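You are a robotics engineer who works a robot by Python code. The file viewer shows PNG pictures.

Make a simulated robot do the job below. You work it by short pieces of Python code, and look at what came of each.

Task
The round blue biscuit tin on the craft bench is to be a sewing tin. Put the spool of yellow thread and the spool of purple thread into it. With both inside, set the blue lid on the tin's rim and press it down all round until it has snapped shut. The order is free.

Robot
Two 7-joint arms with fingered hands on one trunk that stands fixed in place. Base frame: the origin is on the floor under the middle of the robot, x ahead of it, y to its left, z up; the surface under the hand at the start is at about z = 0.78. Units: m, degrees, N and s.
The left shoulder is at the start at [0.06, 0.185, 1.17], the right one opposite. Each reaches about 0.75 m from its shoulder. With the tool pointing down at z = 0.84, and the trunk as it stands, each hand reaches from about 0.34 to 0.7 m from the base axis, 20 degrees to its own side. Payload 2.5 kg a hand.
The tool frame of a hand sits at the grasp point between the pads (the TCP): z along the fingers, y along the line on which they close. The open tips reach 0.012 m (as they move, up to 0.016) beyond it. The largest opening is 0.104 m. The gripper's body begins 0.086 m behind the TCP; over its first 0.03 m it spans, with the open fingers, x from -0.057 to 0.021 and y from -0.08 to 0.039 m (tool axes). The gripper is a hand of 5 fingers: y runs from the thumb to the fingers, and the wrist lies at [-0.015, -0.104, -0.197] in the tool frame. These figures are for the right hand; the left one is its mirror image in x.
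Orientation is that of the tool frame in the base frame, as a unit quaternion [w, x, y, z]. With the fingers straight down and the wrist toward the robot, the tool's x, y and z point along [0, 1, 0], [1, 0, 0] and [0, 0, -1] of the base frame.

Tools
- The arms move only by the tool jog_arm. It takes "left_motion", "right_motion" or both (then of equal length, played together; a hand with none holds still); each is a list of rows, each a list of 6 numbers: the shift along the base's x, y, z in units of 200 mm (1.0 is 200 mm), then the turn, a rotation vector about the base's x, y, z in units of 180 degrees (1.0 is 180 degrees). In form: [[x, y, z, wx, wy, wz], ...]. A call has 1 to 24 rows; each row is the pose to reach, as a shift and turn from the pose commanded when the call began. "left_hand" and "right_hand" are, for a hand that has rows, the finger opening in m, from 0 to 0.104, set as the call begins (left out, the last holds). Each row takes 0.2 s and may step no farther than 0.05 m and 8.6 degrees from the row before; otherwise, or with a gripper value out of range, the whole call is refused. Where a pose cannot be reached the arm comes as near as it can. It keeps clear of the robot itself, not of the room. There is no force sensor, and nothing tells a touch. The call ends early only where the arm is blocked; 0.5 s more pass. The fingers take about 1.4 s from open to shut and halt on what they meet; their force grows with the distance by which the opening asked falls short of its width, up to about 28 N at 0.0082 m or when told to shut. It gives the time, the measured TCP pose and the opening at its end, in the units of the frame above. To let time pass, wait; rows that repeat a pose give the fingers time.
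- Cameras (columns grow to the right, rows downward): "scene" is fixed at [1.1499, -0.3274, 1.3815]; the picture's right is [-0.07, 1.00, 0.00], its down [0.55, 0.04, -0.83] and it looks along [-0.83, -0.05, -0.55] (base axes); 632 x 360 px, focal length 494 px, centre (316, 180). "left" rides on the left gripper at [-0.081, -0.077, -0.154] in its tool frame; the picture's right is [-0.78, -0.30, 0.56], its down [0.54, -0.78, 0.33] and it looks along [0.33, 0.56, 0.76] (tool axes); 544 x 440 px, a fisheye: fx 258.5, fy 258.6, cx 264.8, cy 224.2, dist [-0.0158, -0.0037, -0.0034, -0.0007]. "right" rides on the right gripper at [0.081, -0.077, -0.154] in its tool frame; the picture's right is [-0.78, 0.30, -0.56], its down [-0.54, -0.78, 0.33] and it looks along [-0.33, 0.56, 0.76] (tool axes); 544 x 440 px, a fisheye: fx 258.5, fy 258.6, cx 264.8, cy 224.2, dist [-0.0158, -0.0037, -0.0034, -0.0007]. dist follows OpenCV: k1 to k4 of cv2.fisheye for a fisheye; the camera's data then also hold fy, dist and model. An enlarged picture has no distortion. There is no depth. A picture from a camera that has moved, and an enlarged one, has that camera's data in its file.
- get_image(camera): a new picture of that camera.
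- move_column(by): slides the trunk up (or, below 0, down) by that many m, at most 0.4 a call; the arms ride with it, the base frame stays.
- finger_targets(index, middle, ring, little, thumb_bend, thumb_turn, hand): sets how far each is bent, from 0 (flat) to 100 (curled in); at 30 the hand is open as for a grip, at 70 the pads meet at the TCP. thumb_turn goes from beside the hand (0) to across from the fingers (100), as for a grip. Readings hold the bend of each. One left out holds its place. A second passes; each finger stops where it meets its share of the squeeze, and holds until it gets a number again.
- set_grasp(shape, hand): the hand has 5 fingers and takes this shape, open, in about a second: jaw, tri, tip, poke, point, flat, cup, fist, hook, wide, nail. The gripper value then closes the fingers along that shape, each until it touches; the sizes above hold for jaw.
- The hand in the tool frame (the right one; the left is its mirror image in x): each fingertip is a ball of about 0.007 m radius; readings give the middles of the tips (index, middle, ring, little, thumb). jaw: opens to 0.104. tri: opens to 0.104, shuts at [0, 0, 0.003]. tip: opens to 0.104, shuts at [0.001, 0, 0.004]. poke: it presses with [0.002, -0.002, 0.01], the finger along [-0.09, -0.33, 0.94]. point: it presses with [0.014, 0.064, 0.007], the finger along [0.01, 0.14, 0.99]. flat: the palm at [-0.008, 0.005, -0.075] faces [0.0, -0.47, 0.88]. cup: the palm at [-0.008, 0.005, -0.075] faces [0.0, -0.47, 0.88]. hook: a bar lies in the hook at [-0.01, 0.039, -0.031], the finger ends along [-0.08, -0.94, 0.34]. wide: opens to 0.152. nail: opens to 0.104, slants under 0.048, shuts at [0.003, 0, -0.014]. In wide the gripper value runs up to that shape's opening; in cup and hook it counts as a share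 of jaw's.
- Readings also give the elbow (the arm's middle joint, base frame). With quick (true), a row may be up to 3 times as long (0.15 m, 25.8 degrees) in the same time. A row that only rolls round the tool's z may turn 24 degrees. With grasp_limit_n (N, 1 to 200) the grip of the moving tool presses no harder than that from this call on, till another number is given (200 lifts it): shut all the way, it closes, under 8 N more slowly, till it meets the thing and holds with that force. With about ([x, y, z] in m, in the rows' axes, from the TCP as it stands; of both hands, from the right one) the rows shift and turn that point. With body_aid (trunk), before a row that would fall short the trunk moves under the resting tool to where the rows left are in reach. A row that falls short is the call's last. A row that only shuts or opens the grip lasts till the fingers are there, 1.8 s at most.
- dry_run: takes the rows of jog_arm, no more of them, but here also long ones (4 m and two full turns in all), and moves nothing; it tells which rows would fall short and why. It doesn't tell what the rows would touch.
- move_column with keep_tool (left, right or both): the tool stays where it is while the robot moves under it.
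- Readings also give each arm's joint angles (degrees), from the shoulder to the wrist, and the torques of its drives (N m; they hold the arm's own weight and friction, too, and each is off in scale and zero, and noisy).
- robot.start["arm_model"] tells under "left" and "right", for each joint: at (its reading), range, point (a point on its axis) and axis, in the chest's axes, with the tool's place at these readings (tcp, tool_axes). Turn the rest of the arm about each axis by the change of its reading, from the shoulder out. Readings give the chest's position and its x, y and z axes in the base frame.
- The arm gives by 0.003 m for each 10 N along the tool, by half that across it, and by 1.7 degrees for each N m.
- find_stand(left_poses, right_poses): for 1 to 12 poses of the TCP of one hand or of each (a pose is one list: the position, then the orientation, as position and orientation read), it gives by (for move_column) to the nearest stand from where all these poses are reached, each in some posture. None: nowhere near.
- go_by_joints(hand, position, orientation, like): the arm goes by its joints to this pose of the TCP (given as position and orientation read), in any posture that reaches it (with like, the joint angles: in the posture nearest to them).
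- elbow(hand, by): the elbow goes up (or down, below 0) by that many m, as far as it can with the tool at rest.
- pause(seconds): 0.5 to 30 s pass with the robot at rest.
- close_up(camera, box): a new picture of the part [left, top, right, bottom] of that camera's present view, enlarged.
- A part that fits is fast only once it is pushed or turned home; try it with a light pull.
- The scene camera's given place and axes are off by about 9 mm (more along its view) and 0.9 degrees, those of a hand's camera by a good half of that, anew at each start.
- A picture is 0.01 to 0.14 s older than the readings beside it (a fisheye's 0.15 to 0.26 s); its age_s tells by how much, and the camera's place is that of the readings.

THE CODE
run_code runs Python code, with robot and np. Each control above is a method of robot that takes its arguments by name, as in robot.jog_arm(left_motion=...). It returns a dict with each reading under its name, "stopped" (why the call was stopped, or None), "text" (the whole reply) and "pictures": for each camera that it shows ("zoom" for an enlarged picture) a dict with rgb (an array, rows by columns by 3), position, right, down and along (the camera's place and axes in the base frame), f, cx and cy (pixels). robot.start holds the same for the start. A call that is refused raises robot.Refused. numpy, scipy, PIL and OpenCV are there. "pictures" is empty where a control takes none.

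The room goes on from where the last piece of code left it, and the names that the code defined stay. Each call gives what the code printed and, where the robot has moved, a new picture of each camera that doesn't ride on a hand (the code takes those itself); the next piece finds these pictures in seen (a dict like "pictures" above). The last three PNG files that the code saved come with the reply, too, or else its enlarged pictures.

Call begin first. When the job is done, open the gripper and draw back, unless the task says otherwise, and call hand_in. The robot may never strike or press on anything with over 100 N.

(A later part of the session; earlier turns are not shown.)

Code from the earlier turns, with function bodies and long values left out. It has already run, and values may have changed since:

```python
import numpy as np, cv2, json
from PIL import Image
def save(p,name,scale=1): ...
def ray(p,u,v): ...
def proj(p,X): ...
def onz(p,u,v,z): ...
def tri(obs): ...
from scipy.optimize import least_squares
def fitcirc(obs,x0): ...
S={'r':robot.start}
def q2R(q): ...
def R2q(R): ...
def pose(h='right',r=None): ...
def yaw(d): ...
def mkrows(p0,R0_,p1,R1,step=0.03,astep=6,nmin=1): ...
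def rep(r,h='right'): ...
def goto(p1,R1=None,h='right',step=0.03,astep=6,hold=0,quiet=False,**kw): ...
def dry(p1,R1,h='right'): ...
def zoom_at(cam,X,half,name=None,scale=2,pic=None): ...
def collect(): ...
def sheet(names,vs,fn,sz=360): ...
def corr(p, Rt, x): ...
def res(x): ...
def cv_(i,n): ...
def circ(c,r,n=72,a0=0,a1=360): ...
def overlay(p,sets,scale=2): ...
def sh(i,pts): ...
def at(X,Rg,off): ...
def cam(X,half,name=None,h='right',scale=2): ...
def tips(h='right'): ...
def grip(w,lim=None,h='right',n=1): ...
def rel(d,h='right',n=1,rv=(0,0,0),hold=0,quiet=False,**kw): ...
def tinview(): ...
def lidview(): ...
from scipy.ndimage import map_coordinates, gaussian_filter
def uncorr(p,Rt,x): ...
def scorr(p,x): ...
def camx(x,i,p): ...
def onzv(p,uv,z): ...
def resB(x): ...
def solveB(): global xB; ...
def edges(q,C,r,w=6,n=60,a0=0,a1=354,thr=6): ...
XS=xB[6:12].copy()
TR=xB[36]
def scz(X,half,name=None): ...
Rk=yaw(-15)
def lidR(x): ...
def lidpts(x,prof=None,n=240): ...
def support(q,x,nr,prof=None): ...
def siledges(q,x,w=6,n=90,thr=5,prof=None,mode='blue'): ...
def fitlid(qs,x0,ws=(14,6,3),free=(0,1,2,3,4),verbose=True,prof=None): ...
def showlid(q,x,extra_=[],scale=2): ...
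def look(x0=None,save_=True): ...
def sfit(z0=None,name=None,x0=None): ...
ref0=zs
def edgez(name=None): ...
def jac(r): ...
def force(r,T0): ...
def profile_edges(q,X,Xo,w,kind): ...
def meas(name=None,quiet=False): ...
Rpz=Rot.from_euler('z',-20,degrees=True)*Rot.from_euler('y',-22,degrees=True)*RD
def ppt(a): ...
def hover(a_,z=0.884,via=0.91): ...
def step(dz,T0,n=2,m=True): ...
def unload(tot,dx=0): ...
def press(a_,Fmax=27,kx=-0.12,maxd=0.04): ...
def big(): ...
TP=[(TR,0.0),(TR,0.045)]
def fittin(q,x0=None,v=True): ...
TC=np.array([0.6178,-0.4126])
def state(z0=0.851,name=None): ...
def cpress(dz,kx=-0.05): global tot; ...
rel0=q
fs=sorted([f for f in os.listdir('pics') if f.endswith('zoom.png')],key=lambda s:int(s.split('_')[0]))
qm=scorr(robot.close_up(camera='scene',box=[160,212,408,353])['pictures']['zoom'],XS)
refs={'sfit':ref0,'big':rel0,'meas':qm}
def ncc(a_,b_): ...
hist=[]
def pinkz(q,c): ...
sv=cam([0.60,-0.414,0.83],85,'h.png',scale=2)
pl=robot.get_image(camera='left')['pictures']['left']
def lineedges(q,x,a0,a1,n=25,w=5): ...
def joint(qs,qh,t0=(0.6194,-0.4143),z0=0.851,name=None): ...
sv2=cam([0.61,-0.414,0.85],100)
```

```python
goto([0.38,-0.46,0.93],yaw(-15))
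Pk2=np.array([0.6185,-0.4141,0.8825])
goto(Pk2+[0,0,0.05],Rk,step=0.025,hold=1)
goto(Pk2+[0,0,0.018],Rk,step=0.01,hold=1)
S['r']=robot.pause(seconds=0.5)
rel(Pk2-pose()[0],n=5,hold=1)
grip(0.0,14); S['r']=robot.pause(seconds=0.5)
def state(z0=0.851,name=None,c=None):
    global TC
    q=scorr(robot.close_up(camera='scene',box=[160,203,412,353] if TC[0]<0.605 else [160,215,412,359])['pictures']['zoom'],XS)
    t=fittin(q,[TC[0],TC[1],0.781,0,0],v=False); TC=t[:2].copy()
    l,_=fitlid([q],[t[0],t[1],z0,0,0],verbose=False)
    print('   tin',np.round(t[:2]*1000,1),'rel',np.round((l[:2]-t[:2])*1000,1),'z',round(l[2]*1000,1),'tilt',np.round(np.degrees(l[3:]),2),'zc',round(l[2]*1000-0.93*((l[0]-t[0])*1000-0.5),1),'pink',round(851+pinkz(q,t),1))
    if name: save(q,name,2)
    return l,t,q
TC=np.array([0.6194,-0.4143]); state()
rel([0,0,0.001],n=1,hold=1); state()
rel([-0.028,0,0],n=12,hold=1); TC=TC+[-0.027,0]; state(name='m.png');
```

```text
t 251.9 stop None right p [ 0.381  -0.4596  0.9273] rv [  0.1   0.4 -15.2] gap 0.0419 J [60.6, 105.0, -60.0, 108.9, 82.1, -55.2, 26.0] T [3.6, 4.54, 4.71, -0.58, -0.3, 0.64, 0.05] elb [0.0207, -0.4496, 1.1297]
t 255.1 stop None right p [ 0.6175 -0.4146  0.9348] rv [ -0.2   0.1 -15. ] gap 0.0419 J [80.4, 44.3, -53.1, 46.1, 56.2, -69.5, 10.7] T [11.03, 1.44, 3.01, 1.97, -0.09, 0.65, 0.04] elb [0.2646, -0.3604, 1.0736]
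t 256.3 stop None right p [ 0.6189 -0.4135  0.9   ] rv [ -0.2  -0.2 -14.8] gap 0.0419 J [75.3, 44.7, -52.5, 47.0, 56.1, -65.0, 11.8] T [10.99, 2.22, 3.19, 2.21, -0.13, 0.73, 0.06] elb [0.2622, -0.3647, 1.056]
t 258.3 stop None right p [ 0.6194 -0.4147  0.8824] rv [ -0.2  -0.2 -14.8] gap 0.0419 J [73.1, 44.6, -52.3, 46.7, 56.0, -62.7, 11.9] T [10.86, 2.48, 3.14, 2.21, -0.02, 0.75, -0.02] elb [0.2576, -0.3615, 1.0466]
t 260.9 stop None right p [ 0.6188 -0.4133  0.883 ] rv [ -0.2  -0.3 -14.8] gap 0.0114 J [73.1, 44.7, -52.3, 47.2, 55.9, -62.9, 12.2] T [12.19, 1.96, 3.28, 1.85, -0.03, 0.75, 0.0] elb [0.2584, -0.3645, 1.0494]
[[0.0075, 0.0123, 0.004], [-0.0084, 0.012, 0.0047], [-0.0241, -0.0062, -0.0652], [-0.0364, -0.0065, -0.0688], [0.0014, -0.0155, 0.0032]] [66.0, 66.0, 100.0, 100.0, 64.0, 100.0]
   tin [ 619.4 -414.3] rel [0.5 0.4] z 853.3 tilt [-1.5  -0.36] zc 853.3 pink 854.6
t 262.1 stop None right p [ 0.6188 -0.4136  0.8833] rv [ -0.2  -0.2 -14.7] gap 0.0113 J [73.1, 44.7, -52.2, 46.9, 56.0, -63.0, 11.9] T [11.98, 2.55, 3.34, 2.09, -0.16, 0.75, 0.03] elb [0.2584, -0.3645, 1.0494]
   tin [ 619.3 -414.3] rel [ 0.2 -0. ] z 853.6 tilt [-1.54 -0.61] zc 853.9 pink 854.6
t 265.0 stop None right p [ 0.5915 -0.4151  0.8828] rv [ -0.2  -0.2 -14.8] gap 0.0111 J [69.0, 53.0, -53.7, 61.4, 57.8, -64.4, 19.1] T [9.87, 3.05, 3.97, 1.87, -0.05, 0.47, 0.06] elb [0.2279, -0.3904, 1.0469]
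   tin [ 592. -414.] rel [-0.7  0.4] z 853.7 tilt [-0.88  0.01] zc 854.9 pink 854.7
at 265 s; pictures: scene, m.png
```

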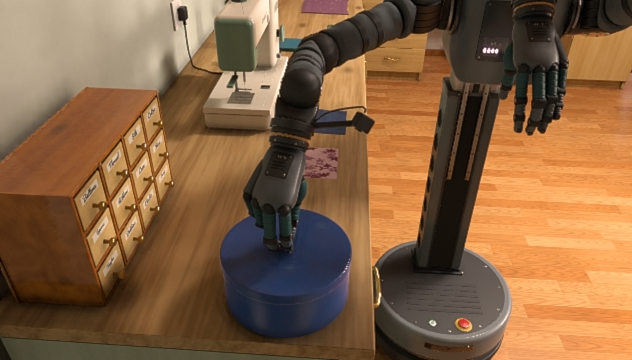

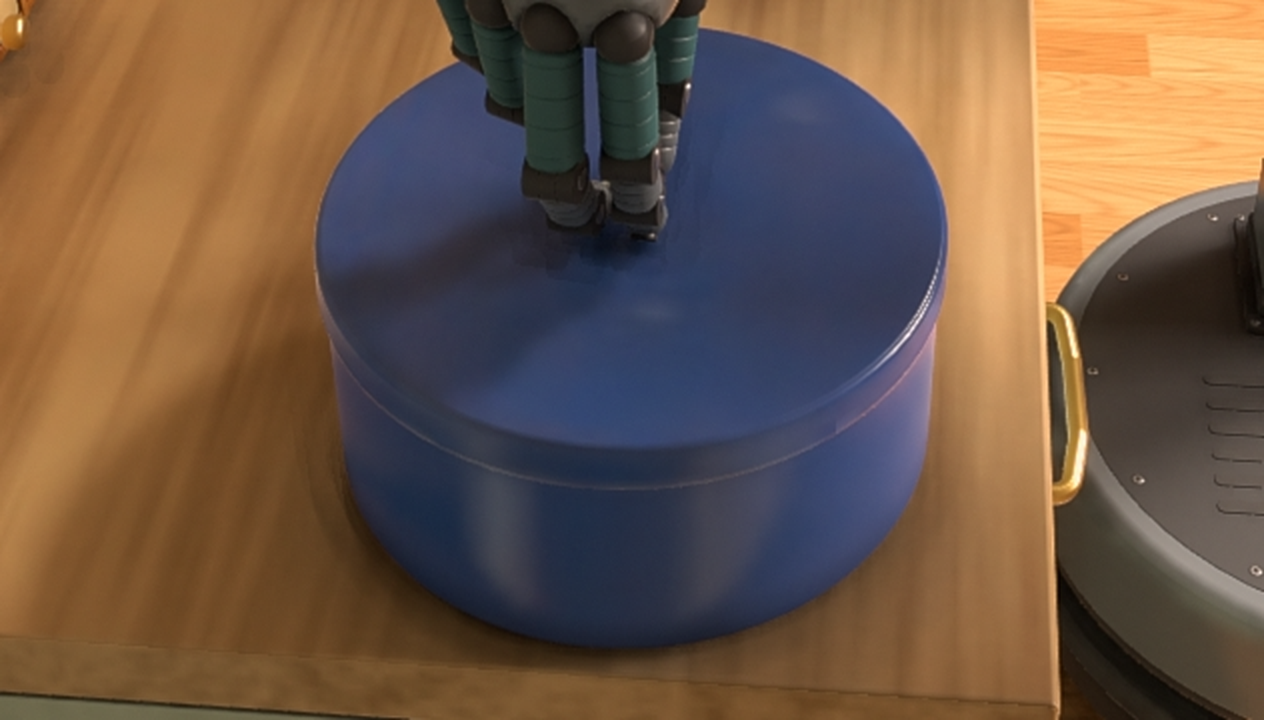

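```python
rel([0.0011,-0.0004,-0.0015],rv=(0.7,0,0),n=2,hold=1); state()
grip(0.03); grip(0.042); state()
rel([0,0,0.02],n=3); rel([0,0,0.035],n=2)
r=robot.set_grasp(shape='jaw',hand='right'); S['r']=r
def big(): return scorr(robot.close_up(camera='scene',box=[160,203,412,353])['pictures']['zoom'],XS)
def sideview(name=None):
    goto([0.36,-0.47,0.92],yaw(-25),step=0.04,quiet=True)
    goto([0.325,-0.47,0.84],yaw(-25),step=0.02,hold=1,quiet=True)
    S['r']=robot.pause(seconds=0.7); state()
    v=cam([TC[0]-0.005,TC[1],0.85],97); y=joint(big(),v,t0=TC,name=name); return v,y
grip(0.0,200)
v0,y0=sideview('h.png')
```

```text
t 266.4 stop None right p [ 0.5912 -0.4152  0.881 ] rv [  1.1  -0.1 -15. ] gap 0.0111 J [68.9, 52.6, -53.3, 59.7, 58.9, -64.0, 17.9] T [10.98, 2.31, 4.1, 1.41, -0.11, 0.84, -0.01] elb [0.2317, -0.3899, 1.043]
   tin [ 591.9 -413.9] rel [-0.2  0.4] z 852.1 tilt [0.2  0.16] zc 852.8 pink 852.0
t 267.9 stop None right p [ 0.5914 -0.415   0.8814] rv [  1.1  -0.1 -15. ] gap 0.0287 J [68.9, 52.5, -53.3, 59.6, 59.0, -64.0, 17.8] T [10.08, 2.45, 3.85, 1.5, -0.12, 0.7, 0.03] elb [0.2273, -0.3896, 1.0483]
[[0.0092, 0.0213, 0.0039], [-0.0077, 0.0216, 0.0034], [-0.0244, -0.0084, -0.057], [-0.0362, -0.0095, -0.0639], [-0.0004, -0.0225, 0.0028]] [58.0, 58.0, 96.0, 98.0, 59.0, 100.0]
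t 268.6 stop None right p [ 0.5914 -0.415   0.8813] rv [  1.1  -0.1 -15. ] gap 0.0394 J [68.9, 52.5, -53.3, 59.6, 58.9, -64.0, 17.8] T [10.33, 2.76, 3.58, 1.54, -0.15, 0.68, 0.03] elb [0.2273, -0.3896, 1.0483]
[[0.0086, 0.0283, 0.0042], [-0.0077, 0.0279, 0.0039], [-0.0257, -0.0074, -0.0549], [-0.0362, -0.0084, -0.0614], [0.0, -0.0287, 0.0031]] [53.0, 53.0, 95.0, 96.0, 55.0, 100.0]
   tin [ 591.9 -413.9] rel [0.5 0.3] z 851.0 tilt [-0.37 -0.04] zc 851.0 pink 851.3
t 269.7 stop None right p [ 0.5931 -0.4156  0.9026] rv [  1.   0. -15.] gap 0.0393 J [71.6, 52.3, -52.7, 59.4, 58.9, -67.0, 17.1] T [10.47, 1.97, 3.81, 1.85, -0.09, 0.76, 0.03] elb [0.2311, -0.3869, 1.0519]
t 271.2 stop None right p [ 0.5924 -0.4138  0.9358] rv [  1.1  -0.1 -15. ] gap 0.0393 J [75.9, 51.9, -51.9, 59.1, 58.7, -71.7, 16.0] T [10.05, 2.26, 3.77, 1.74, -0.08, 0.77, 0.04] elb [0.2345, -0.3856, 1.0663]
t 276.3 stop None right p [ 0.5924 -0.4137  0.9358] rv [  1.1  -0.1 -15. ] gap 0.0 J [75.9, 51.9, -51.9, 59.1, 58.7, -71.8, 16.0] T [10.43, 1.76, 3.7, 1.51, -0.13, 0.71, 0.02] elb [0.2373, -0.388, 1.0655]
[[0.0062, 0.0045, 0.0035], [-0.0107, 0.003, 0.0035], [-0.0279, 0.0038, -0.0005], [-0.0425, 0.0428, -0.0125], [0.0, -0.0074, 0.0029]] [70.0, 71.0, 71.0, 44.0, 71.0, 100.0]
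   tin [ 591.9 -413.9] rel [0.1 0.3] z 850.8 tilt [-0.36 -0.12] zc 851.2 pink 851.3
tin [ 591.8 -413.7] lid rel [-0.49 -0.06] z 850.47 tilt [-0.36  0.2 ] cam [-0.2 -1.   0.2] n [43, 30, 54, 61, 25, 25] rms 0.45
at 281 s; pictures: scene, h.png
```

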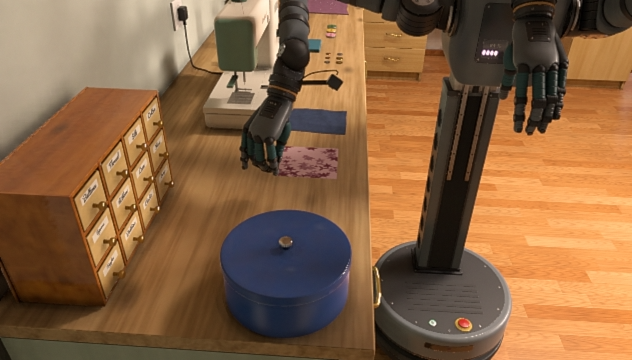

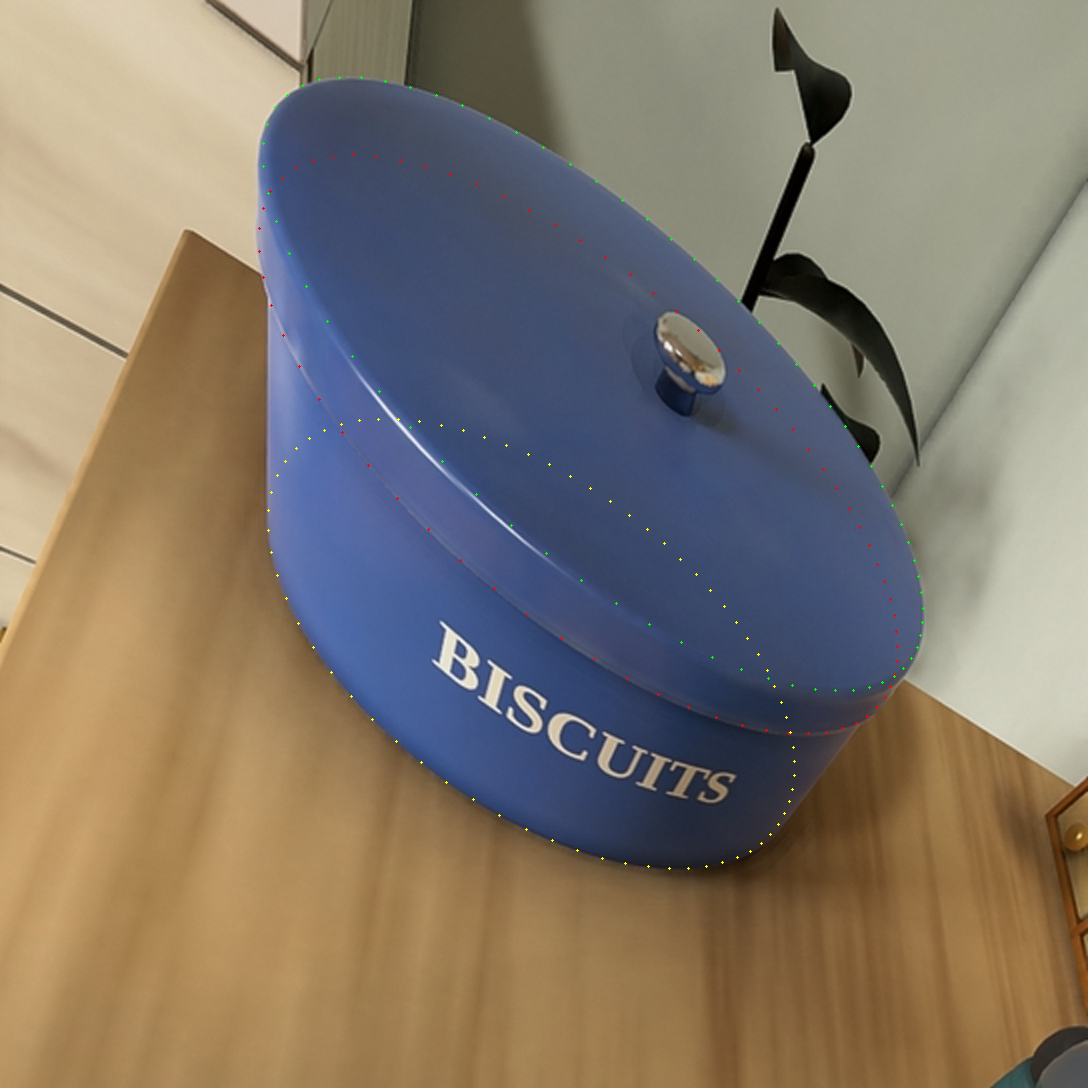

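```python
def getT0():
    Ts=[]
    for i in range(2):
        S['r']=robot.pause(seconds=0.5); Ts.append(S['r']['right_joint torques'])
    return np.mean(Ts,0)
def push(T0,Fmax=36,kx=-0.15,ky=0.0,steps=(0.010,0.008,0.006,0.003,0.003,0.002,0.002),maxdev=0.0275,dwell=1.0,watch=False):
    z0=pose()[0][2]; tot=0; d=np.zeros(3)
    for dz in steps:
        dd=np.array([kx*dz,ky*dz,-dz]) if tot>0 else np.array([0,0,-dz])
        r=rel(dd,n=max(2,int(round(dz/0.003))),hold=1,quiet=True); tot+=dz; d+=dd
        F=force(r,T0); dev=r['right_position'][2]-(z0-tot)
        print('  ',round(tot,3),r['right_position'],'dev',round(dev,4),np.round(F,1),r['stopped'])
        if watch: state()
        if r['stopped'] or F[2]>Fmax or dev>maxdev-0.0015 or np.hypot(F[0],F[1])>max(7,0.35*F[2]): break
    if not r['stopped']:
        S['r']=robot.pause(seconds=dwell); print('  hold',np.round(force(S['r'],T0),1)); state()
        rel(-d,n=6,quiet=True)
    else: rel([0,0,0.012],n=3,quiet=True)
    return r
goto([0.36,-0.46,0.93],yaw(-15),quiet=True,right_hand=0.04)
goto([TC[0],TC[1]+0.003,0.93],Rk,step=0.025,quiet=True)
goto([TC[0],TC[1]+0.003,0.885],Rk,step=0.012,hold=1)
print(S['r']['right_fingertips'])
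T0=getT0(); r=push(T0,watch=True)
rel([0,0,0.04],n=3); state(name='m.png');
```

```text
t 286.5 stop None right p [ 0.5921 -0.4105  0.8822] rv [  0.   -0.2 -15.2] gap 0.0399 J [67.3, 51.5, -49.7, 61.2, 55.1, -66.1, 18.7] T [10.86, 2.35, 3.65, 1.63, -0.09, 0.69, 0.0] elb [0.2298, -0.3858, 1.0343]
[[0.0074, 0.0271, 0.004], [-0.0104, 0.027, 0.004], [-0.0267, 0.0269, -0.0002], [-0.0425, 0.0302, -0.013], [0.0002, -0.0279, 0.0022]]
   0.01 [0.592, -0.4096, 0.8799] dev 0.0075 [-2.2 -0.3 11.7] None
   tin [ 592.  -413.9] rel [0.3 0.3] z 850.9 tilt [-0.23 -0.17] zc 851.1 pink 851.3
   0.018 [0.5922, -0.4102, 0.8811] dev 0.0167 [-3.7  0.5 21.8] None
   tin [ 592.  -413.9] rel [0.  0.3] z 850.8 tilt [-0.28 -0.16] zc 851.2 pink 851.3
   0.024 [0.5909, -0.4085, 0.8806] dev 0.0222 [-4.8  0.2 29.5] None
   tin [ 591.9 -413.9] rel [0.3 0.3] z 850.9 tilt [-0.24 -0.11] zc 851.0 pink 851.2
   0.027 [0.5903, -0.4091, 0.8803] dev 0.0249 [-5.2 -0.8 33. ] None
   tin [ 592.  -413.8] rel [0.3 0.3] z 850.8 tilt [-0.33  0.02] zc 851.0 pink 851.3
   0.03 [0.5898, -0.4082, 0.8797] dev 0.0273 [-6.8  0.6 36.4] None
   tin [ 592.  -413.9] rel [0.3 0.3] z 850.9 tilt [-0.3  -0.15] zc 851.1 pink 851.3
  hold [-6.4  0.7 36.8]
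   tin [ 591.9 -413.8] rel [0.2 0.3] z 850.9 tilt [-0.3  -0.19] zc 851.1 pink 851.2
t 296.1 stop None right p [ 0.5915 -0.4112  0.9247] rv [  0.   -0.2 -15. ] gap 0.0413 J [73.5, 51.7, -50.9, 61.0, 56.4, -71.2, 17.7] T [10.62, 2.62, 3.81, 1.93, -0.15, 0.62, 0.06] elb [0.2354, -0.3884, 1.0565]
   tin [ 592. -414.] rel [0.3 0.4] z 851.0 tilt [-0.38 -0.08] zc 851.2 pink 851.3
at 296 s; pictures: scene, m.png
```

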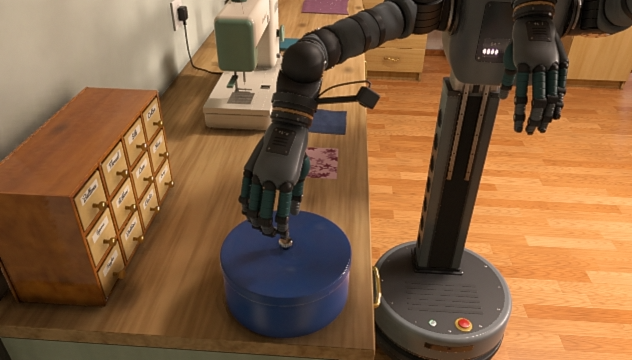

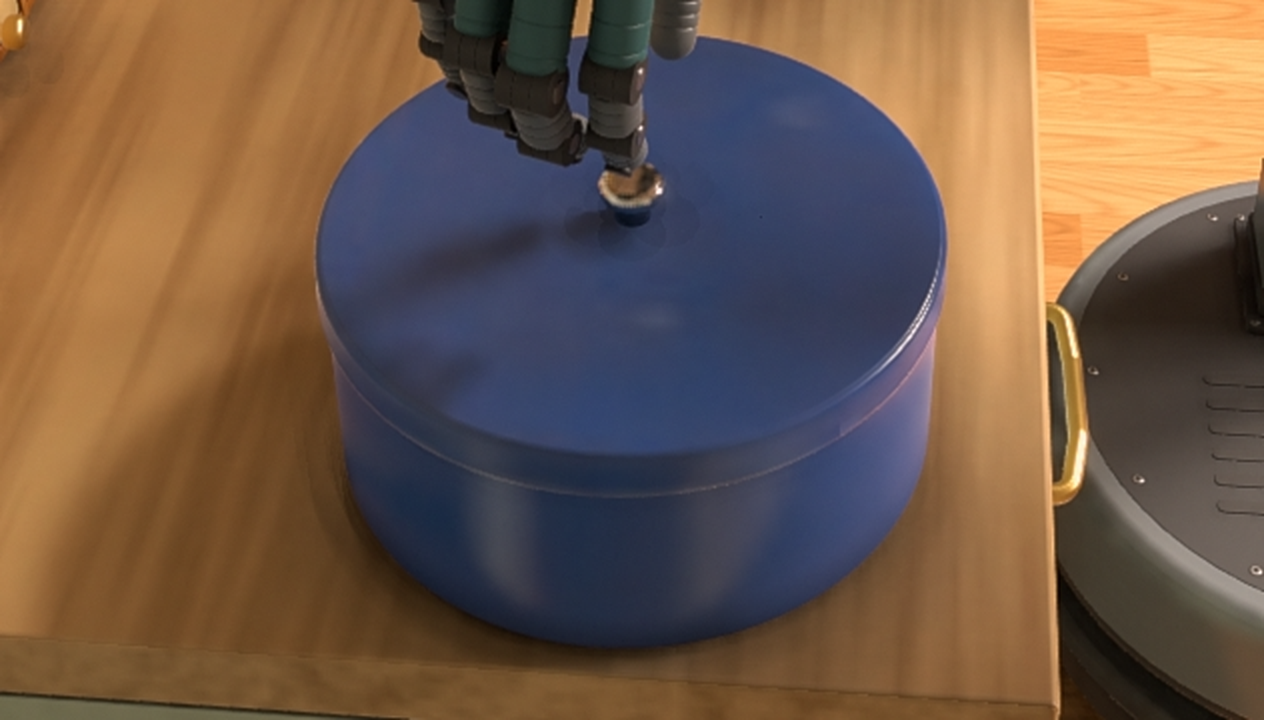

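```python
grip(0.0,200)
goto([0.56,-0.414,0.925],Rpz,quiet=True)
def ppt(a): return TC+0.085*np.array([np.cos(np.radians(a)),np.sin(np.radians(a))])
def rimpress(a_):
    print('angle',a_); T0=hover(a_,via=0.905)
    return push(T0,Fmax=34,kx=-0.14,ky=-0.05 if np.sin(np.radians(a_))>-0.5 else 0,steps=(0.012,0.010,0.006,0.004,0.003,0.002,0.002),dwell=0.8)
for a_ in (180,135,90,45):
    r=rimpress(a_)
    if r['stopped']: break
state(name='m.png');
```

```text
t 298.2 stop None right p [ 0.5913 -0.4115  0.9244] rv [  0.   -0.2 -15.1] gap 0.0 J [73.4, 51.7, -50.9, 61.1, 56.4, -71.2, 17.8] T [10.43, 1.89, 3.7, 1.67, -0.17, 0.69, 0.03] elb [0.2354, -0.3884, 1.0565]
[[0.006, 0.0042, 0.0045], [-0.0114, 0.0029, 0.0035], [-0.0276, 0.0042, -0.0008], [-0.0435, 0.0056, -0.0119], [0.0004, -0.0084, 0.0025]] [70.0, 71.0, 71.0, 71.0, 70.0, 100.0]
angle 180
t 303.3 stop None right p [ 0.5024 -0.4105  0.8826] rv [ -4.3 -22.  -19.8] gap 0.0 J [39.2, 84.0, -50.2, 110.3, 25.9, -47.8, 71.8] T [6.03, 6.42, 5.17, 0.25, -0.66, 0.3, 0.04] elb [0.0961, -0.454, 1.0713]
   0.012 [0.5026, -0.4097, 0.8751] dev 0.0045 [-1.1  0.   5.5] None
   0.022 [0.5019, -0.4104, 0.8748] dev 0.0142 [-3.4  0.5 19.1] None
   0.028 [0.5016, -0.4103, 0.8745] dev 0.0199 [-2.5  1.1 25.9] None
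   0.032 [0.5015, -0.4103, 0.8744] dev 0.0238 [-1.7  0.7 30.3] None
   0.035 [0.5031, -0.4105, 0.8758] dev 0.0282 [-2.   0.7 34.4] None
  hold [-1.   0.6 33.8]
   tin [ 592.7 -414.1] rel [-0.6  0.3] z 850.5 tilt [-0.37 -0.49] zc 851.6 pink 851.4
angle 135
t 315.2 stop None right p [ 0.5299 -0.3523  0.8857] rv [ -3.9 -22.1 -19.8] gap 0.0 J [44.7, 71.2, -50.8, 111.3, 21.8, -61.1, 70.1] T [7.04, 4.88, 4.88, 0.73, -0.8, 0.34, 0.02] elb [0.1423, -0.4346, 1.0314]
   0.012 [0.5303, -0.3517, 0.8761] dev 0.0024 [-0.7  0.   3.5] None
   0.022 [0.5311, -0.3522, 0.875] dev 0.0113 [ 0.1 -0.3 16. ] None
   0.028 [0.5306, -0.3528, 0.8742] dev 0.0165 [-0.2 -0.3 22.5] None
   0.032 [0.5305, -0.3528, 0.8739] dev 0.0202 [-1.1  0.4 27.7] None
   0.035 [0.5303, -0.3527, 0.8738] dev 0.0231 [ 1.2 -1.  29.1] None
   0.037 [0.5298, -0.3523, 0.875] dev 0.0263 [-0.3  0.3 32.4] None
  hold [ 0.8  0.  31.5]
   tin [ 592.7 -414.4] rel [-0.1  0.3] z 850.9 tilt [-0.32 -0.41] zc 851.5 pink 851.4
angle 90
t 326.8 stop None right p [ 0.5899 -0.3244  0.8832] rv [ -3.4 -21.6 -19.9] gap 0.0 J [52.6, 56.5, -52.5, 96.9, 21.2, -62.9, 62.5] T [8.92, 3.67, 4.91, 1.33, -0.72, 0.46, 0.01] elb [0.1952, -0.4023, 1.0088]
   0.012 [0.5889, -0.327, 0.8762] dev 0.005 [-1.1  0.2  6.8] None
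   0.022 [0.5903, -0.3261, 0.875] dev 0.0138 [-0.4 -0.4 17.6] None
   0.028 [0.5903, -0.3262, 0.8745] dev 0.0193 [-0.   0.1 24.1] None
   0.032 [0.5908, -0.3269, 0.875] dev 0.0238 [-0.2 -0.9 29.2] None
   0.035 [0.5894, -0.3264, 0.8752] dev 0.027 [-0.2 -1.  31.4] None
  hold [-0.1 -1.5 31.6]
   tin [ 592.5 -414.4] rel [0.6 0.2] z 850.6 tilt [-0.46  0.14] zc 850.4 pink 851.2
angle 45
t 339.3 stop None right p [ 0.6483 -0.3505  0.8849] rv [ -3.9 -21.7 -19.8] gap 0.0 J [59.4, 47.2, -52.5, 74.9, 24.0, -53.8, 51.3] T [10.42, 2.71, 4.19, 1.66, -0.59, 0.62, 0.02] elb [0.2355, -0.3702, 1.0049]
   0.012 [0.649, -0.3521, 0.8771] dev 0.0042 [-0.5 -0.1  5.4] None
   0.022 [0.6492, -0.3515, 0.8761] dev 0.0132 [-1.2 -0.8 16.1] None
   0.028 [0.649, -0.3514, 0.8757] dev 0.0188 [-2.4 -0.5 23.8] None
   0.032 [0.6496, -0.351, 0.8757] dev 0.0228 [-1.4 -1.3 27.3] None
   0.035 [0.6495, -0.351, 0.8754] dev 0.0255 [-3.  -1.4 31. ] None
   0.037 [0.6493, -0.3509, 0.8752] dev 0.0273 [-1.3 -2.  32.9] None
  hold [ 0.1 -2.1 32.2]
   tin [ 592.6 -414.3] rel [0.  0.3] z 850.9 tilt [-0.24 -0.26] zc 851.4 pink 851.2
   tin [ 592.6 -414.3] rel [0.  0.3] z 851.1 tilt [-0.21 -0.46] zc 851.5 pink 851.3
at 347 s; pictures: scene, m.png
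```

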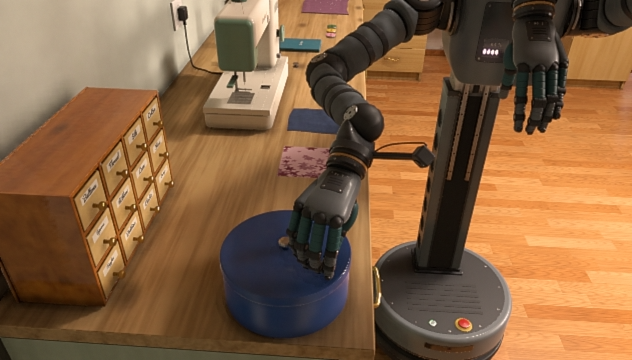

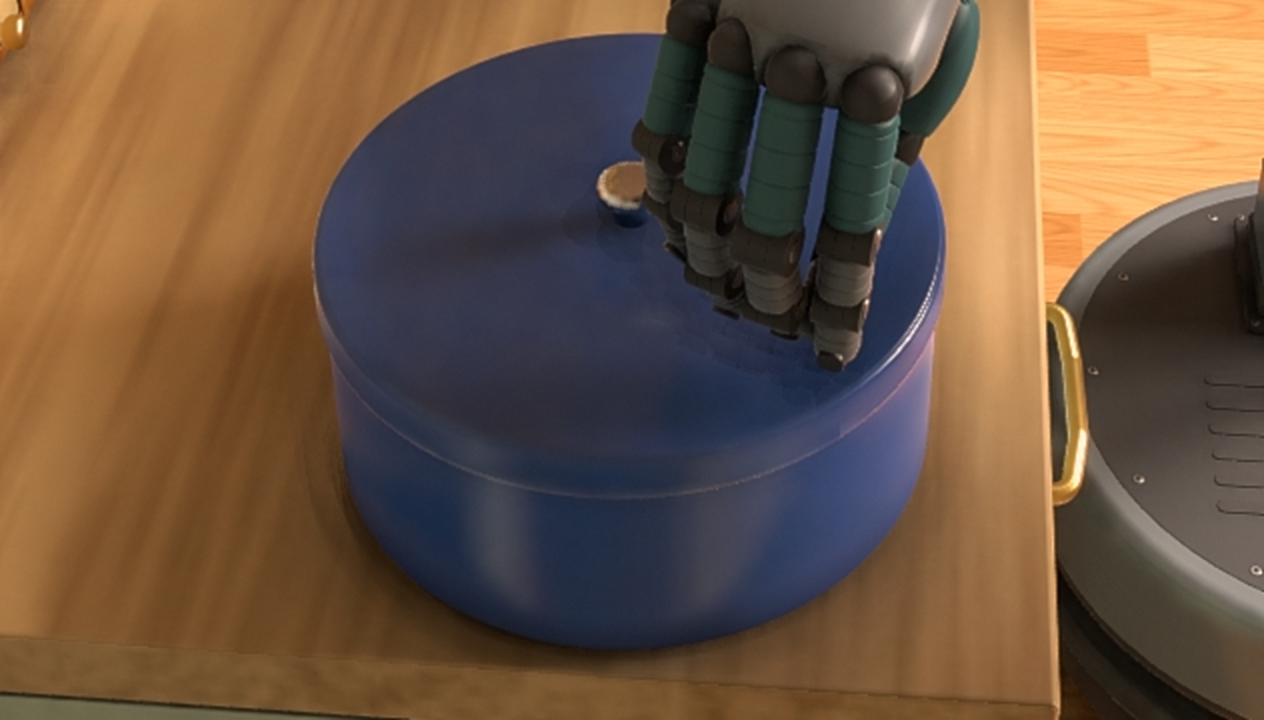

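```python
for a_ in (0,315,270,225):
    r=rimpress(a_)
    if r['stopped']: break
rel([0,0,0.04],n=3,quiet=True)
v1,y1=sideview('h.png')
```

```text
angle 0
t 351.2 stop None right p [ 0.6751 -0.4107  0.8848] rv [ -3.6 -21.8 -19.7] gap 0.0 J [64.5, 44.4, -51.9, 55.2, 33.2, -42.1, 36.6] T [11.12, 3.02, 3.55, 2.01, -0.37, 0.8, 0.01] elb [0.2474, -0.3642, 1.0164]
   0.012 [0.6745, -0.4118, 0.8763] dev 0.0035 [-0.5  0.1  4. ] None
   0.022 [0.6766, -0.4107, 0.875] dev 0.0122 [-1.6 -1.1 17.1] None
   0.028 [0.6763, -0.4106, 0.8745] dev 0.0177 [ 1.9 -2.7 21.7] None
   0.032 [0.6739, -0.4115, 0.8735] dev 0.0207 [ 0.4 -2.1 25.5] None
   0.035 [0.6738, -0.4114, 0.8733] dev 0.0235 [-1.4 -2.1 29.4] None
   0.037 [0.6735, -0.4113, 0.8731] dev 0.0253 [ 1.5 -3.2 30.8] None
   0.039 [0.6736, -0.4113, 0.873] dev 0.0272 [ 1.5 -3.7 31.3] None
  hold [ 0.1 -2.5 32.5]
   tin [ 592.6 -414.3] rel [0.9 0.3] z 851.2 tilt [-0.18  0.04] zc 850.8 pink 851.2
angle 315
t 364.3 stop None right p [ 0.6489 -0.4712  0.8842] rv [ -4.3 -21.5 -19.8] gap 0.0 J [63.0, 51.1, -50.7, 53.0, 43.7, -37.6, 25.8] T [10.5, 3.6, 3.56, 1.9, -0.22, 0.89, 0.03] elb [0.2285, -0.388, 1.0215]
   0.012 [0.6499, -0.4714, 0.8758] dev 0.0036 [-1.6  0.1  5.1] None
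   0.022 [0.6483, -0.4716, 0.8751] dev 0.0129 [-1.4 -1.3 15.4] None
   0.028 [0.6482, -0.4714, 0.8746] dev 0.0184 [-0.7 -2.6 22.1] None
   0.032 [0.6494, -0.471, 0.8747] dev 0.0225 [ 0.2 -2.5 26.6] None
   0.035 [0.6493, -0.4707, 0.8746] dev 0.0254 [ 0.5 -2.5 29.1] None
   0.037 [0.6485, -0.4708, 0.8751] dev 0.0279 [ 0.8 -3.1 30.9] None
  hold [-0.3 -1.7 32. ]
   tin [ 594.  -411.5] rel [-1.3  0.3] z 849.4 tilt [-0.14  0.1 ] zc 851.1 pink 851.2
angle 270
t 375.9 stop None right p [ 0.5907 -0.4934  0.8829] rv [ -3.7 -22.  -19.7] gap 0.0 J [53.2, 66.6, -50.0, 71.6, 45.7, -36.5, 34.9] T [8.34, 5.44, 4.61, 1.07, -0.29, 0.83, 0.02] elb [0.1671, -0.4271, 1.0299]
   0.012 [0.5913, -0.4933, 0.8761] dev 0.0052 [-0.7  0.4  5.6] None
   0.022 [0.5893, -0.4915, 0.8751] dev 0.0142 [ 0.3  0.3 15.7] None
   0.028 [0.5893, -0.4912, 0.8748] dev 0.0199 [-0.6  0.5 23.2] None
   0.032 [0.5901, -0.4905, 0.8748] dev 0.0239 [ 1.4 -0.  26.8] None
   0.035 [0.5901, -0.49, 0.8746] dev 0.0267 [ 0.9  0.5 30.7] None
  hold [ 1.6  0.7 29.9]
   tin [ 597.1 -407.9] rel [0.3 0.3] z 851.2 tilt [-0.14 -0.26] zc 851.4 pink 851.4
angle 225
t 388.0 stop None right p [ 0.5336 -0.4645  0.8845] rv [ -4.  -21.7 -19.8] gap 0.0 J [41.9, 79.7, -47.8, 93.5, 37.3, -39.2, 54.6] T [6.8, 6.72, 5.23, 0.36, -0.46, 0.59, 0.03] elb [0.1115, -0.4476, 1.0544]
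   0.012 [0.5341, -0.4664, 0.8747] dev 0.0022 [-2.   0.8  5.2] None
   0.022 [0.5342, -0.4666, 0.8743] dev 0.0118 [-3.9  1.7 18. ] None
   0.028 [0.5329, -0.4638, 0.875] dev 0.0185 [ 0.9  0.2 22.2] None
   0.032 [0.5328, -0.4638, 0.8749] dev 0.0224 [ 0.  -0.1 27.1] None
   0.035 [0.5327, -0.4638, 0.8747] dev 0.0252 [-2.4  0.8 31.6] None
   0.037 [0.5327, -0.4638, 0.8747] dev 0.0272 [-1.9  0.5 33.8] None
  hold [ 0.4 -0.1 32.7]
   tin [ 598.2 -407.4] rel [0.4 0.3] z 850.8 tilt [-0.24  0.03] zc 850.9 pink 851.4
   tin [ 598.2 -407.4] rel [-0.2  0.3] z 850.6 tilt [-0.3  -0.07] zc 851.2 pink 851.3
tin [ 598.1 -407.2] lid rel [-0.5  -0.09] z 850.42 tilt [-0.37  0.2 ] cam [ 0.1 -0.9  2. ] n [45, 33, 54, 59, 25, 25] rms 0.45
at 400 s; pictures: scene, h.png
```

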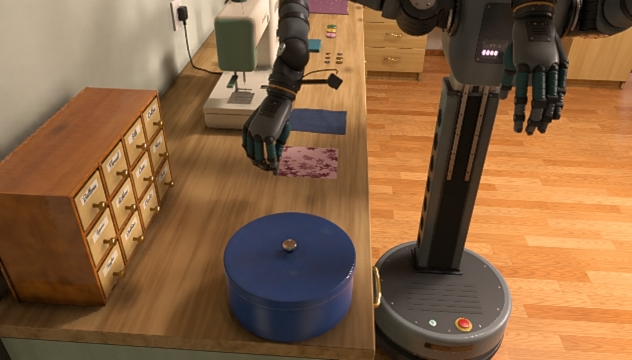

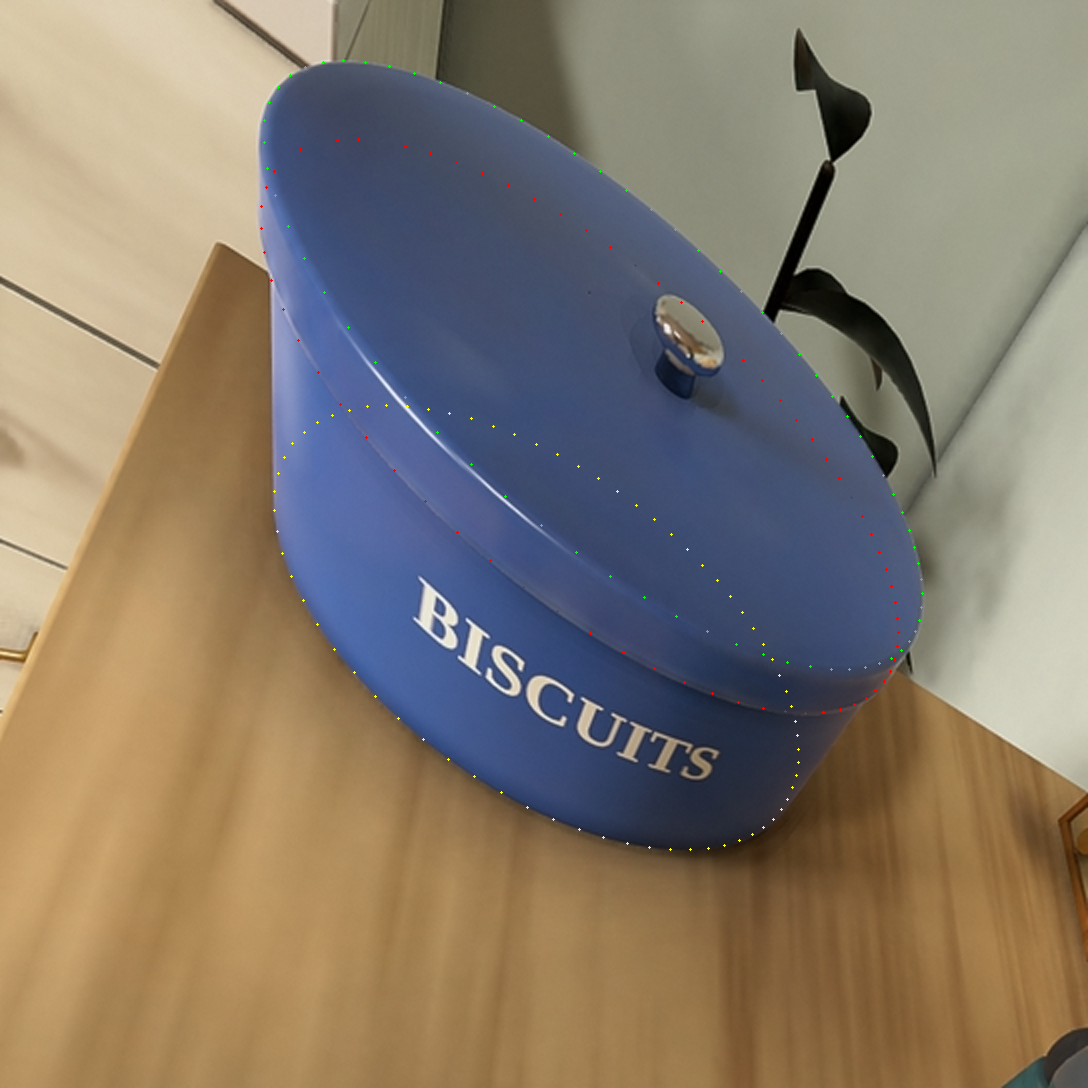

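```python
goto([0.36,-0.46,0.93],yaw(-15),quiet=True,right_hand=0.035)
goto([TC[0],TC[1],0.93],Rk,step=0.025,quiet=True)
goto([TC[0],TC[1],0.895],Rk,step=0.012,hold=1,quiet=True); S['r']=robot.pause(seconds=0.5)
rel(np.array([TC[0],TC[1],0.8845])-pose()[0],n=3,hold=1); state()
u=Rk.apply([0,1,0]); u[2]=0
for d_ in (0.007,0.002,0.002,0.002):
    rel(u*d_,n=3,hold=1,quiet=True); print(pose()[0]); state()
rel(-u*0.013,n=4,quiet=True)
for d_ in (0.006,0.002,0.002,0.003):
    rel(-u*d_,n=3,hold=1,quiet=True); print(pose()[0]); state()
state(name='m.png');
```

```text
t 406.8 stop None right p [ 0.5981 -0.4071  0.8835] rv [  0.    0.5 -15. ] gap 0.0343 J [66.4, 47.7, -42.8, 58.5, 50.7, -69.5, 15.6] T [10.96, 3.15, 3.62, 2.34, -0.09, 0.62, 0.02] elb [0.2403, -0.3758, 1.0303]
   tin [ 598.2 -407.4] rel [0.1 0.3] z 851.0 tilt [-0.25 -0.24] zc 851.3 pink 851.3
[ 0.6055 -0.4091  0.8844]
   tin [ 598.2 -407.4] rel [-0.2  0.3] z 850.7 tilt [-0.29 -0.14] zc 851.3 pink 851.3
[ 0.6067 -0.4083  0.8837]
   tin [ 598.2 -407.4] rel [-0.3  0.2] z 850.7 tilt [-0.29 -0.28] zc 851.4 pink 851.3
[ 0.6078 -0.4094  0.8833]
   tin [ 598.2 -407.4] rel [-0.   0.3] z 850.8 tilt [-0.28 -0.19] zc 851.3 pink 851.3
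[ 0.6108 -0.4101  0.8829]
   tin [ 600.1 -407.9] rel [-0.7  0.3] z 850.5 tilt [-0.36 -0.42] zc 851.7 pink 851.4
[ 0.5916 -0.4046  0.8844]
   tin [ 600.3 -408. ] rel [0.7 0.3] z 851.2 tilt [-0.26  0.02] zc 851.0 pink 851.3
[ 0.5902 -0.4049  0.8843]
   tin [ 600.3 -408. ] rel [0.4 0.3] z 851.0 tilt [-0.14 -0.1 ] zc 851.1 pink 851.4
[ 0.5883 -0.405   0.8849]
   tin [ 598.4 -407.6] rel [-0.1  0.4] z 850.9 tilt [-0.34 -0.27] zc 851.4 pink 851.4
[ 0.5873 -0.4036  0.8853]
   tin [ 595.3 -407.3] rel [0.4 0.3] z 851.0 tilt [-0.15 -0.19] zc 851.1 pink 851.2
   tin [ 595.3 -407.3] rel [0.1 0.3] z 851.0 tilt [-0.23 -0.38] zc 851.3 pink 851.3
at 417 s; pictures: scene, m.png
```

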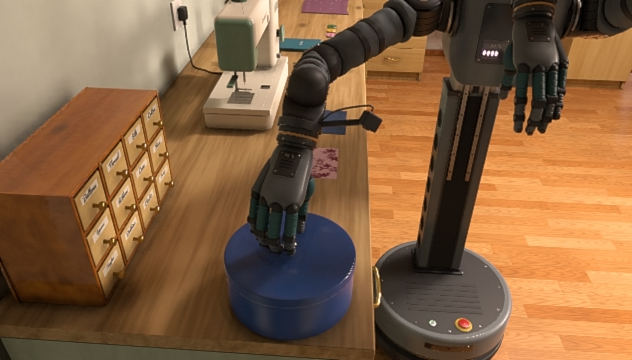

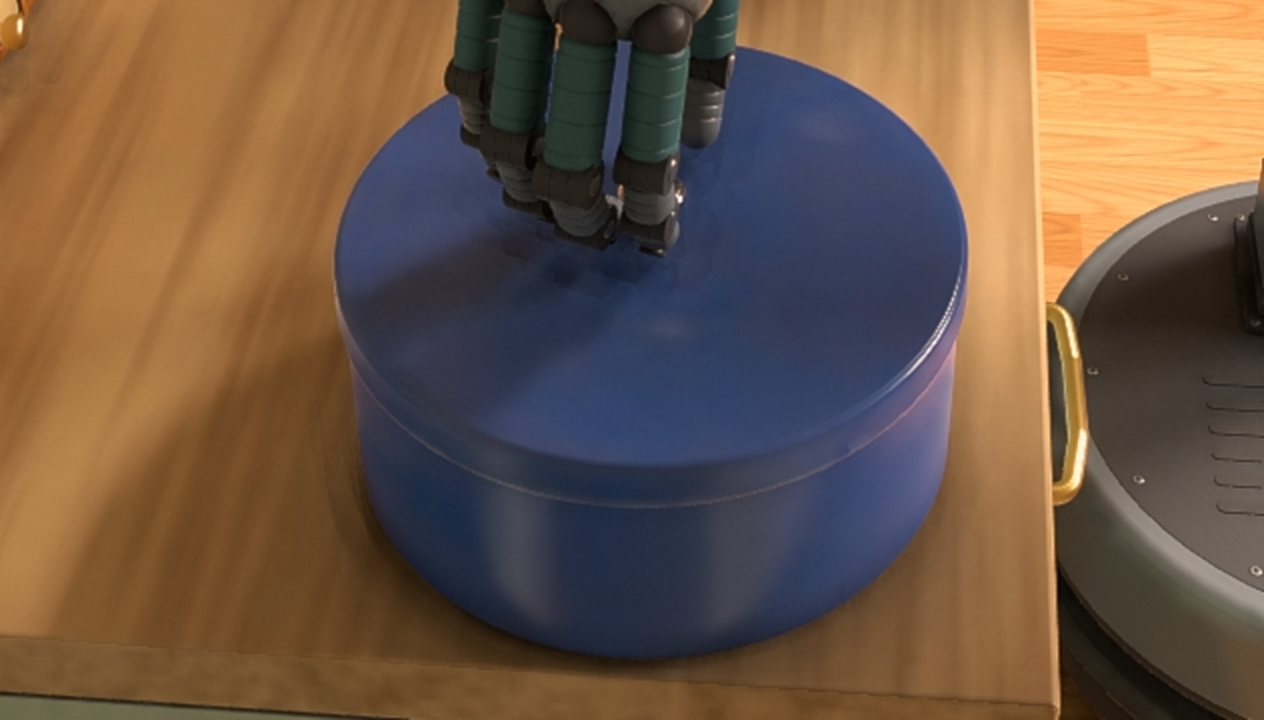

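```python
rel(u*0.008,n=3,quiet=True)
rel([0,0,0.02],n=2,quiet=True)
r=robot.set_grasp(shape='tri',hand='right'); S['r']=r
grip(0.04)
Pk2=np.array([TC[0],TC[1],0.8815])
goto(Pk2+[0,0,0.016],Rk,hold=1,quiet=True); S['r']=robot.pause(seconds=0.5)
rel(Pk2-pose()[0],n=4,hold=1); T0=getT0(); state()
b0=big()
grip(0.0,10); S['r']=robot.pause(seconds=0.5); print(np.round(force(S['r'],T0),1)); state()
for i in range(7):
    r=rel([0,0,0.001],n=1,hold=1,quiet=True); print(r['right_position'],np.round(force(r,T0),1)); l,t,q=state()
    if l[2]>0.8545: break
b1=big(); save(b1,'b1.png',2)
d=np.abs(b1['rgb'].astype(int)-b0['rgb'].astype(int)).max(2); Image.fromarray(cv2.resize(np.clip(d*5,0,255).astype(np.uint8),None,fx=2,fy=2)).save('d.png')
```

```text
t 421.3 stop None right p [ 0.5923 -0.4052  0.9041] rv [  0.1   0.4 -15.1] gap 0.0368 J [67.5, 48.7, -41.7, 61.0, 50.7, -72.8, 15.9] T [10.38, 2.61, 3.34, 2.13, -0.15, 0.7, 0.02] elb [0.2416, -0.3768, 1.0341]
[[0.0087, 0.0271, 0.004], [-0.0092, 0.0262, 0.0035], [-0.0247, -0.0075, -0.0565], [-0.036, -0.0084, -0.0621], [0.0003, -0.026, 0.0038]] [55.0, 56.0, 95.0, 96.0, 56.0, 100.0]
t 423.6 stop None right p [ 0.5949 -0.4057  0.8805] rv [ -0.4  -0.1 -15. ] gap 0.0369 J [64.4, 48.5, -41.7, 61.1, 49.9, -69.4, 16.8] T [10.3, 3.45, 3.72, 2.43, -0.14, 0.72, 0.05] elb [0.2373, -0.3781, 1.025]
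   tin [ 595.3 -407.3] rel [0.4 0.3] z 851.1 tilt [-0.19 -0.22] zc 851.2 pink 851.3
t 426.3 stop None right p [ 0.5948 -0.4054  0.8803] rv [ -0.3   0.2 -14.9] gap 0.0105 J [64.6, 48.3, -41.8, 60.8, 49.9, -69.6, 16.7] T [12.17, 3.19, 4.06, 2.37, -0.46, 1.12, 0.04] elb [0.2373, -0.3781, 1.025]
[[0.0086, 0.0112, 0.0031], [-0.0092, 0.0149, 0.0038], [-0.0248, -0.0073, -0.0595], [-0.0366, -0.0073, -0.0653], [0.0002, -0.0141, 0.0026]] [66.0, 64.0, 98.0, 100.0, 66.0, 100.0]
[ 0.1  0.2 -1.4]
   tin [ 595.7 -407.6] rel [-0.2  0.4] z 850.9 tilt [-0.31 -0.3 ] zc 851.5 pink 851.4
[0.5948, -0.4064, 0.8834] [ 0.5  0.1 -1.9]
   tin [ 595.7 -407.5] rel [ 0.9 -0.4] z 852.8 tilt [-0.46 -0.94] zc 852.4 pink 853.7
[0.5972, -0.4059, 0.8838] [ 0.  0. -1.]
   tin [ 595.7 -407.6] rel [ 1.3 -0.1] z 853.9 tilt [-0.4  -0.94] zc 853.1 pink 854.3
[0.5965, -0.4058, 0.8847] [-0.6  0.3 -0.7]
   tin [ 595.7 -407.5] rel [ 0.9 -0.2] z 854.6 tilt [-0.48 -0.98] zc 854.2 pink 855.3
at 429 s; pictures: scene, b1.png, d.png
```

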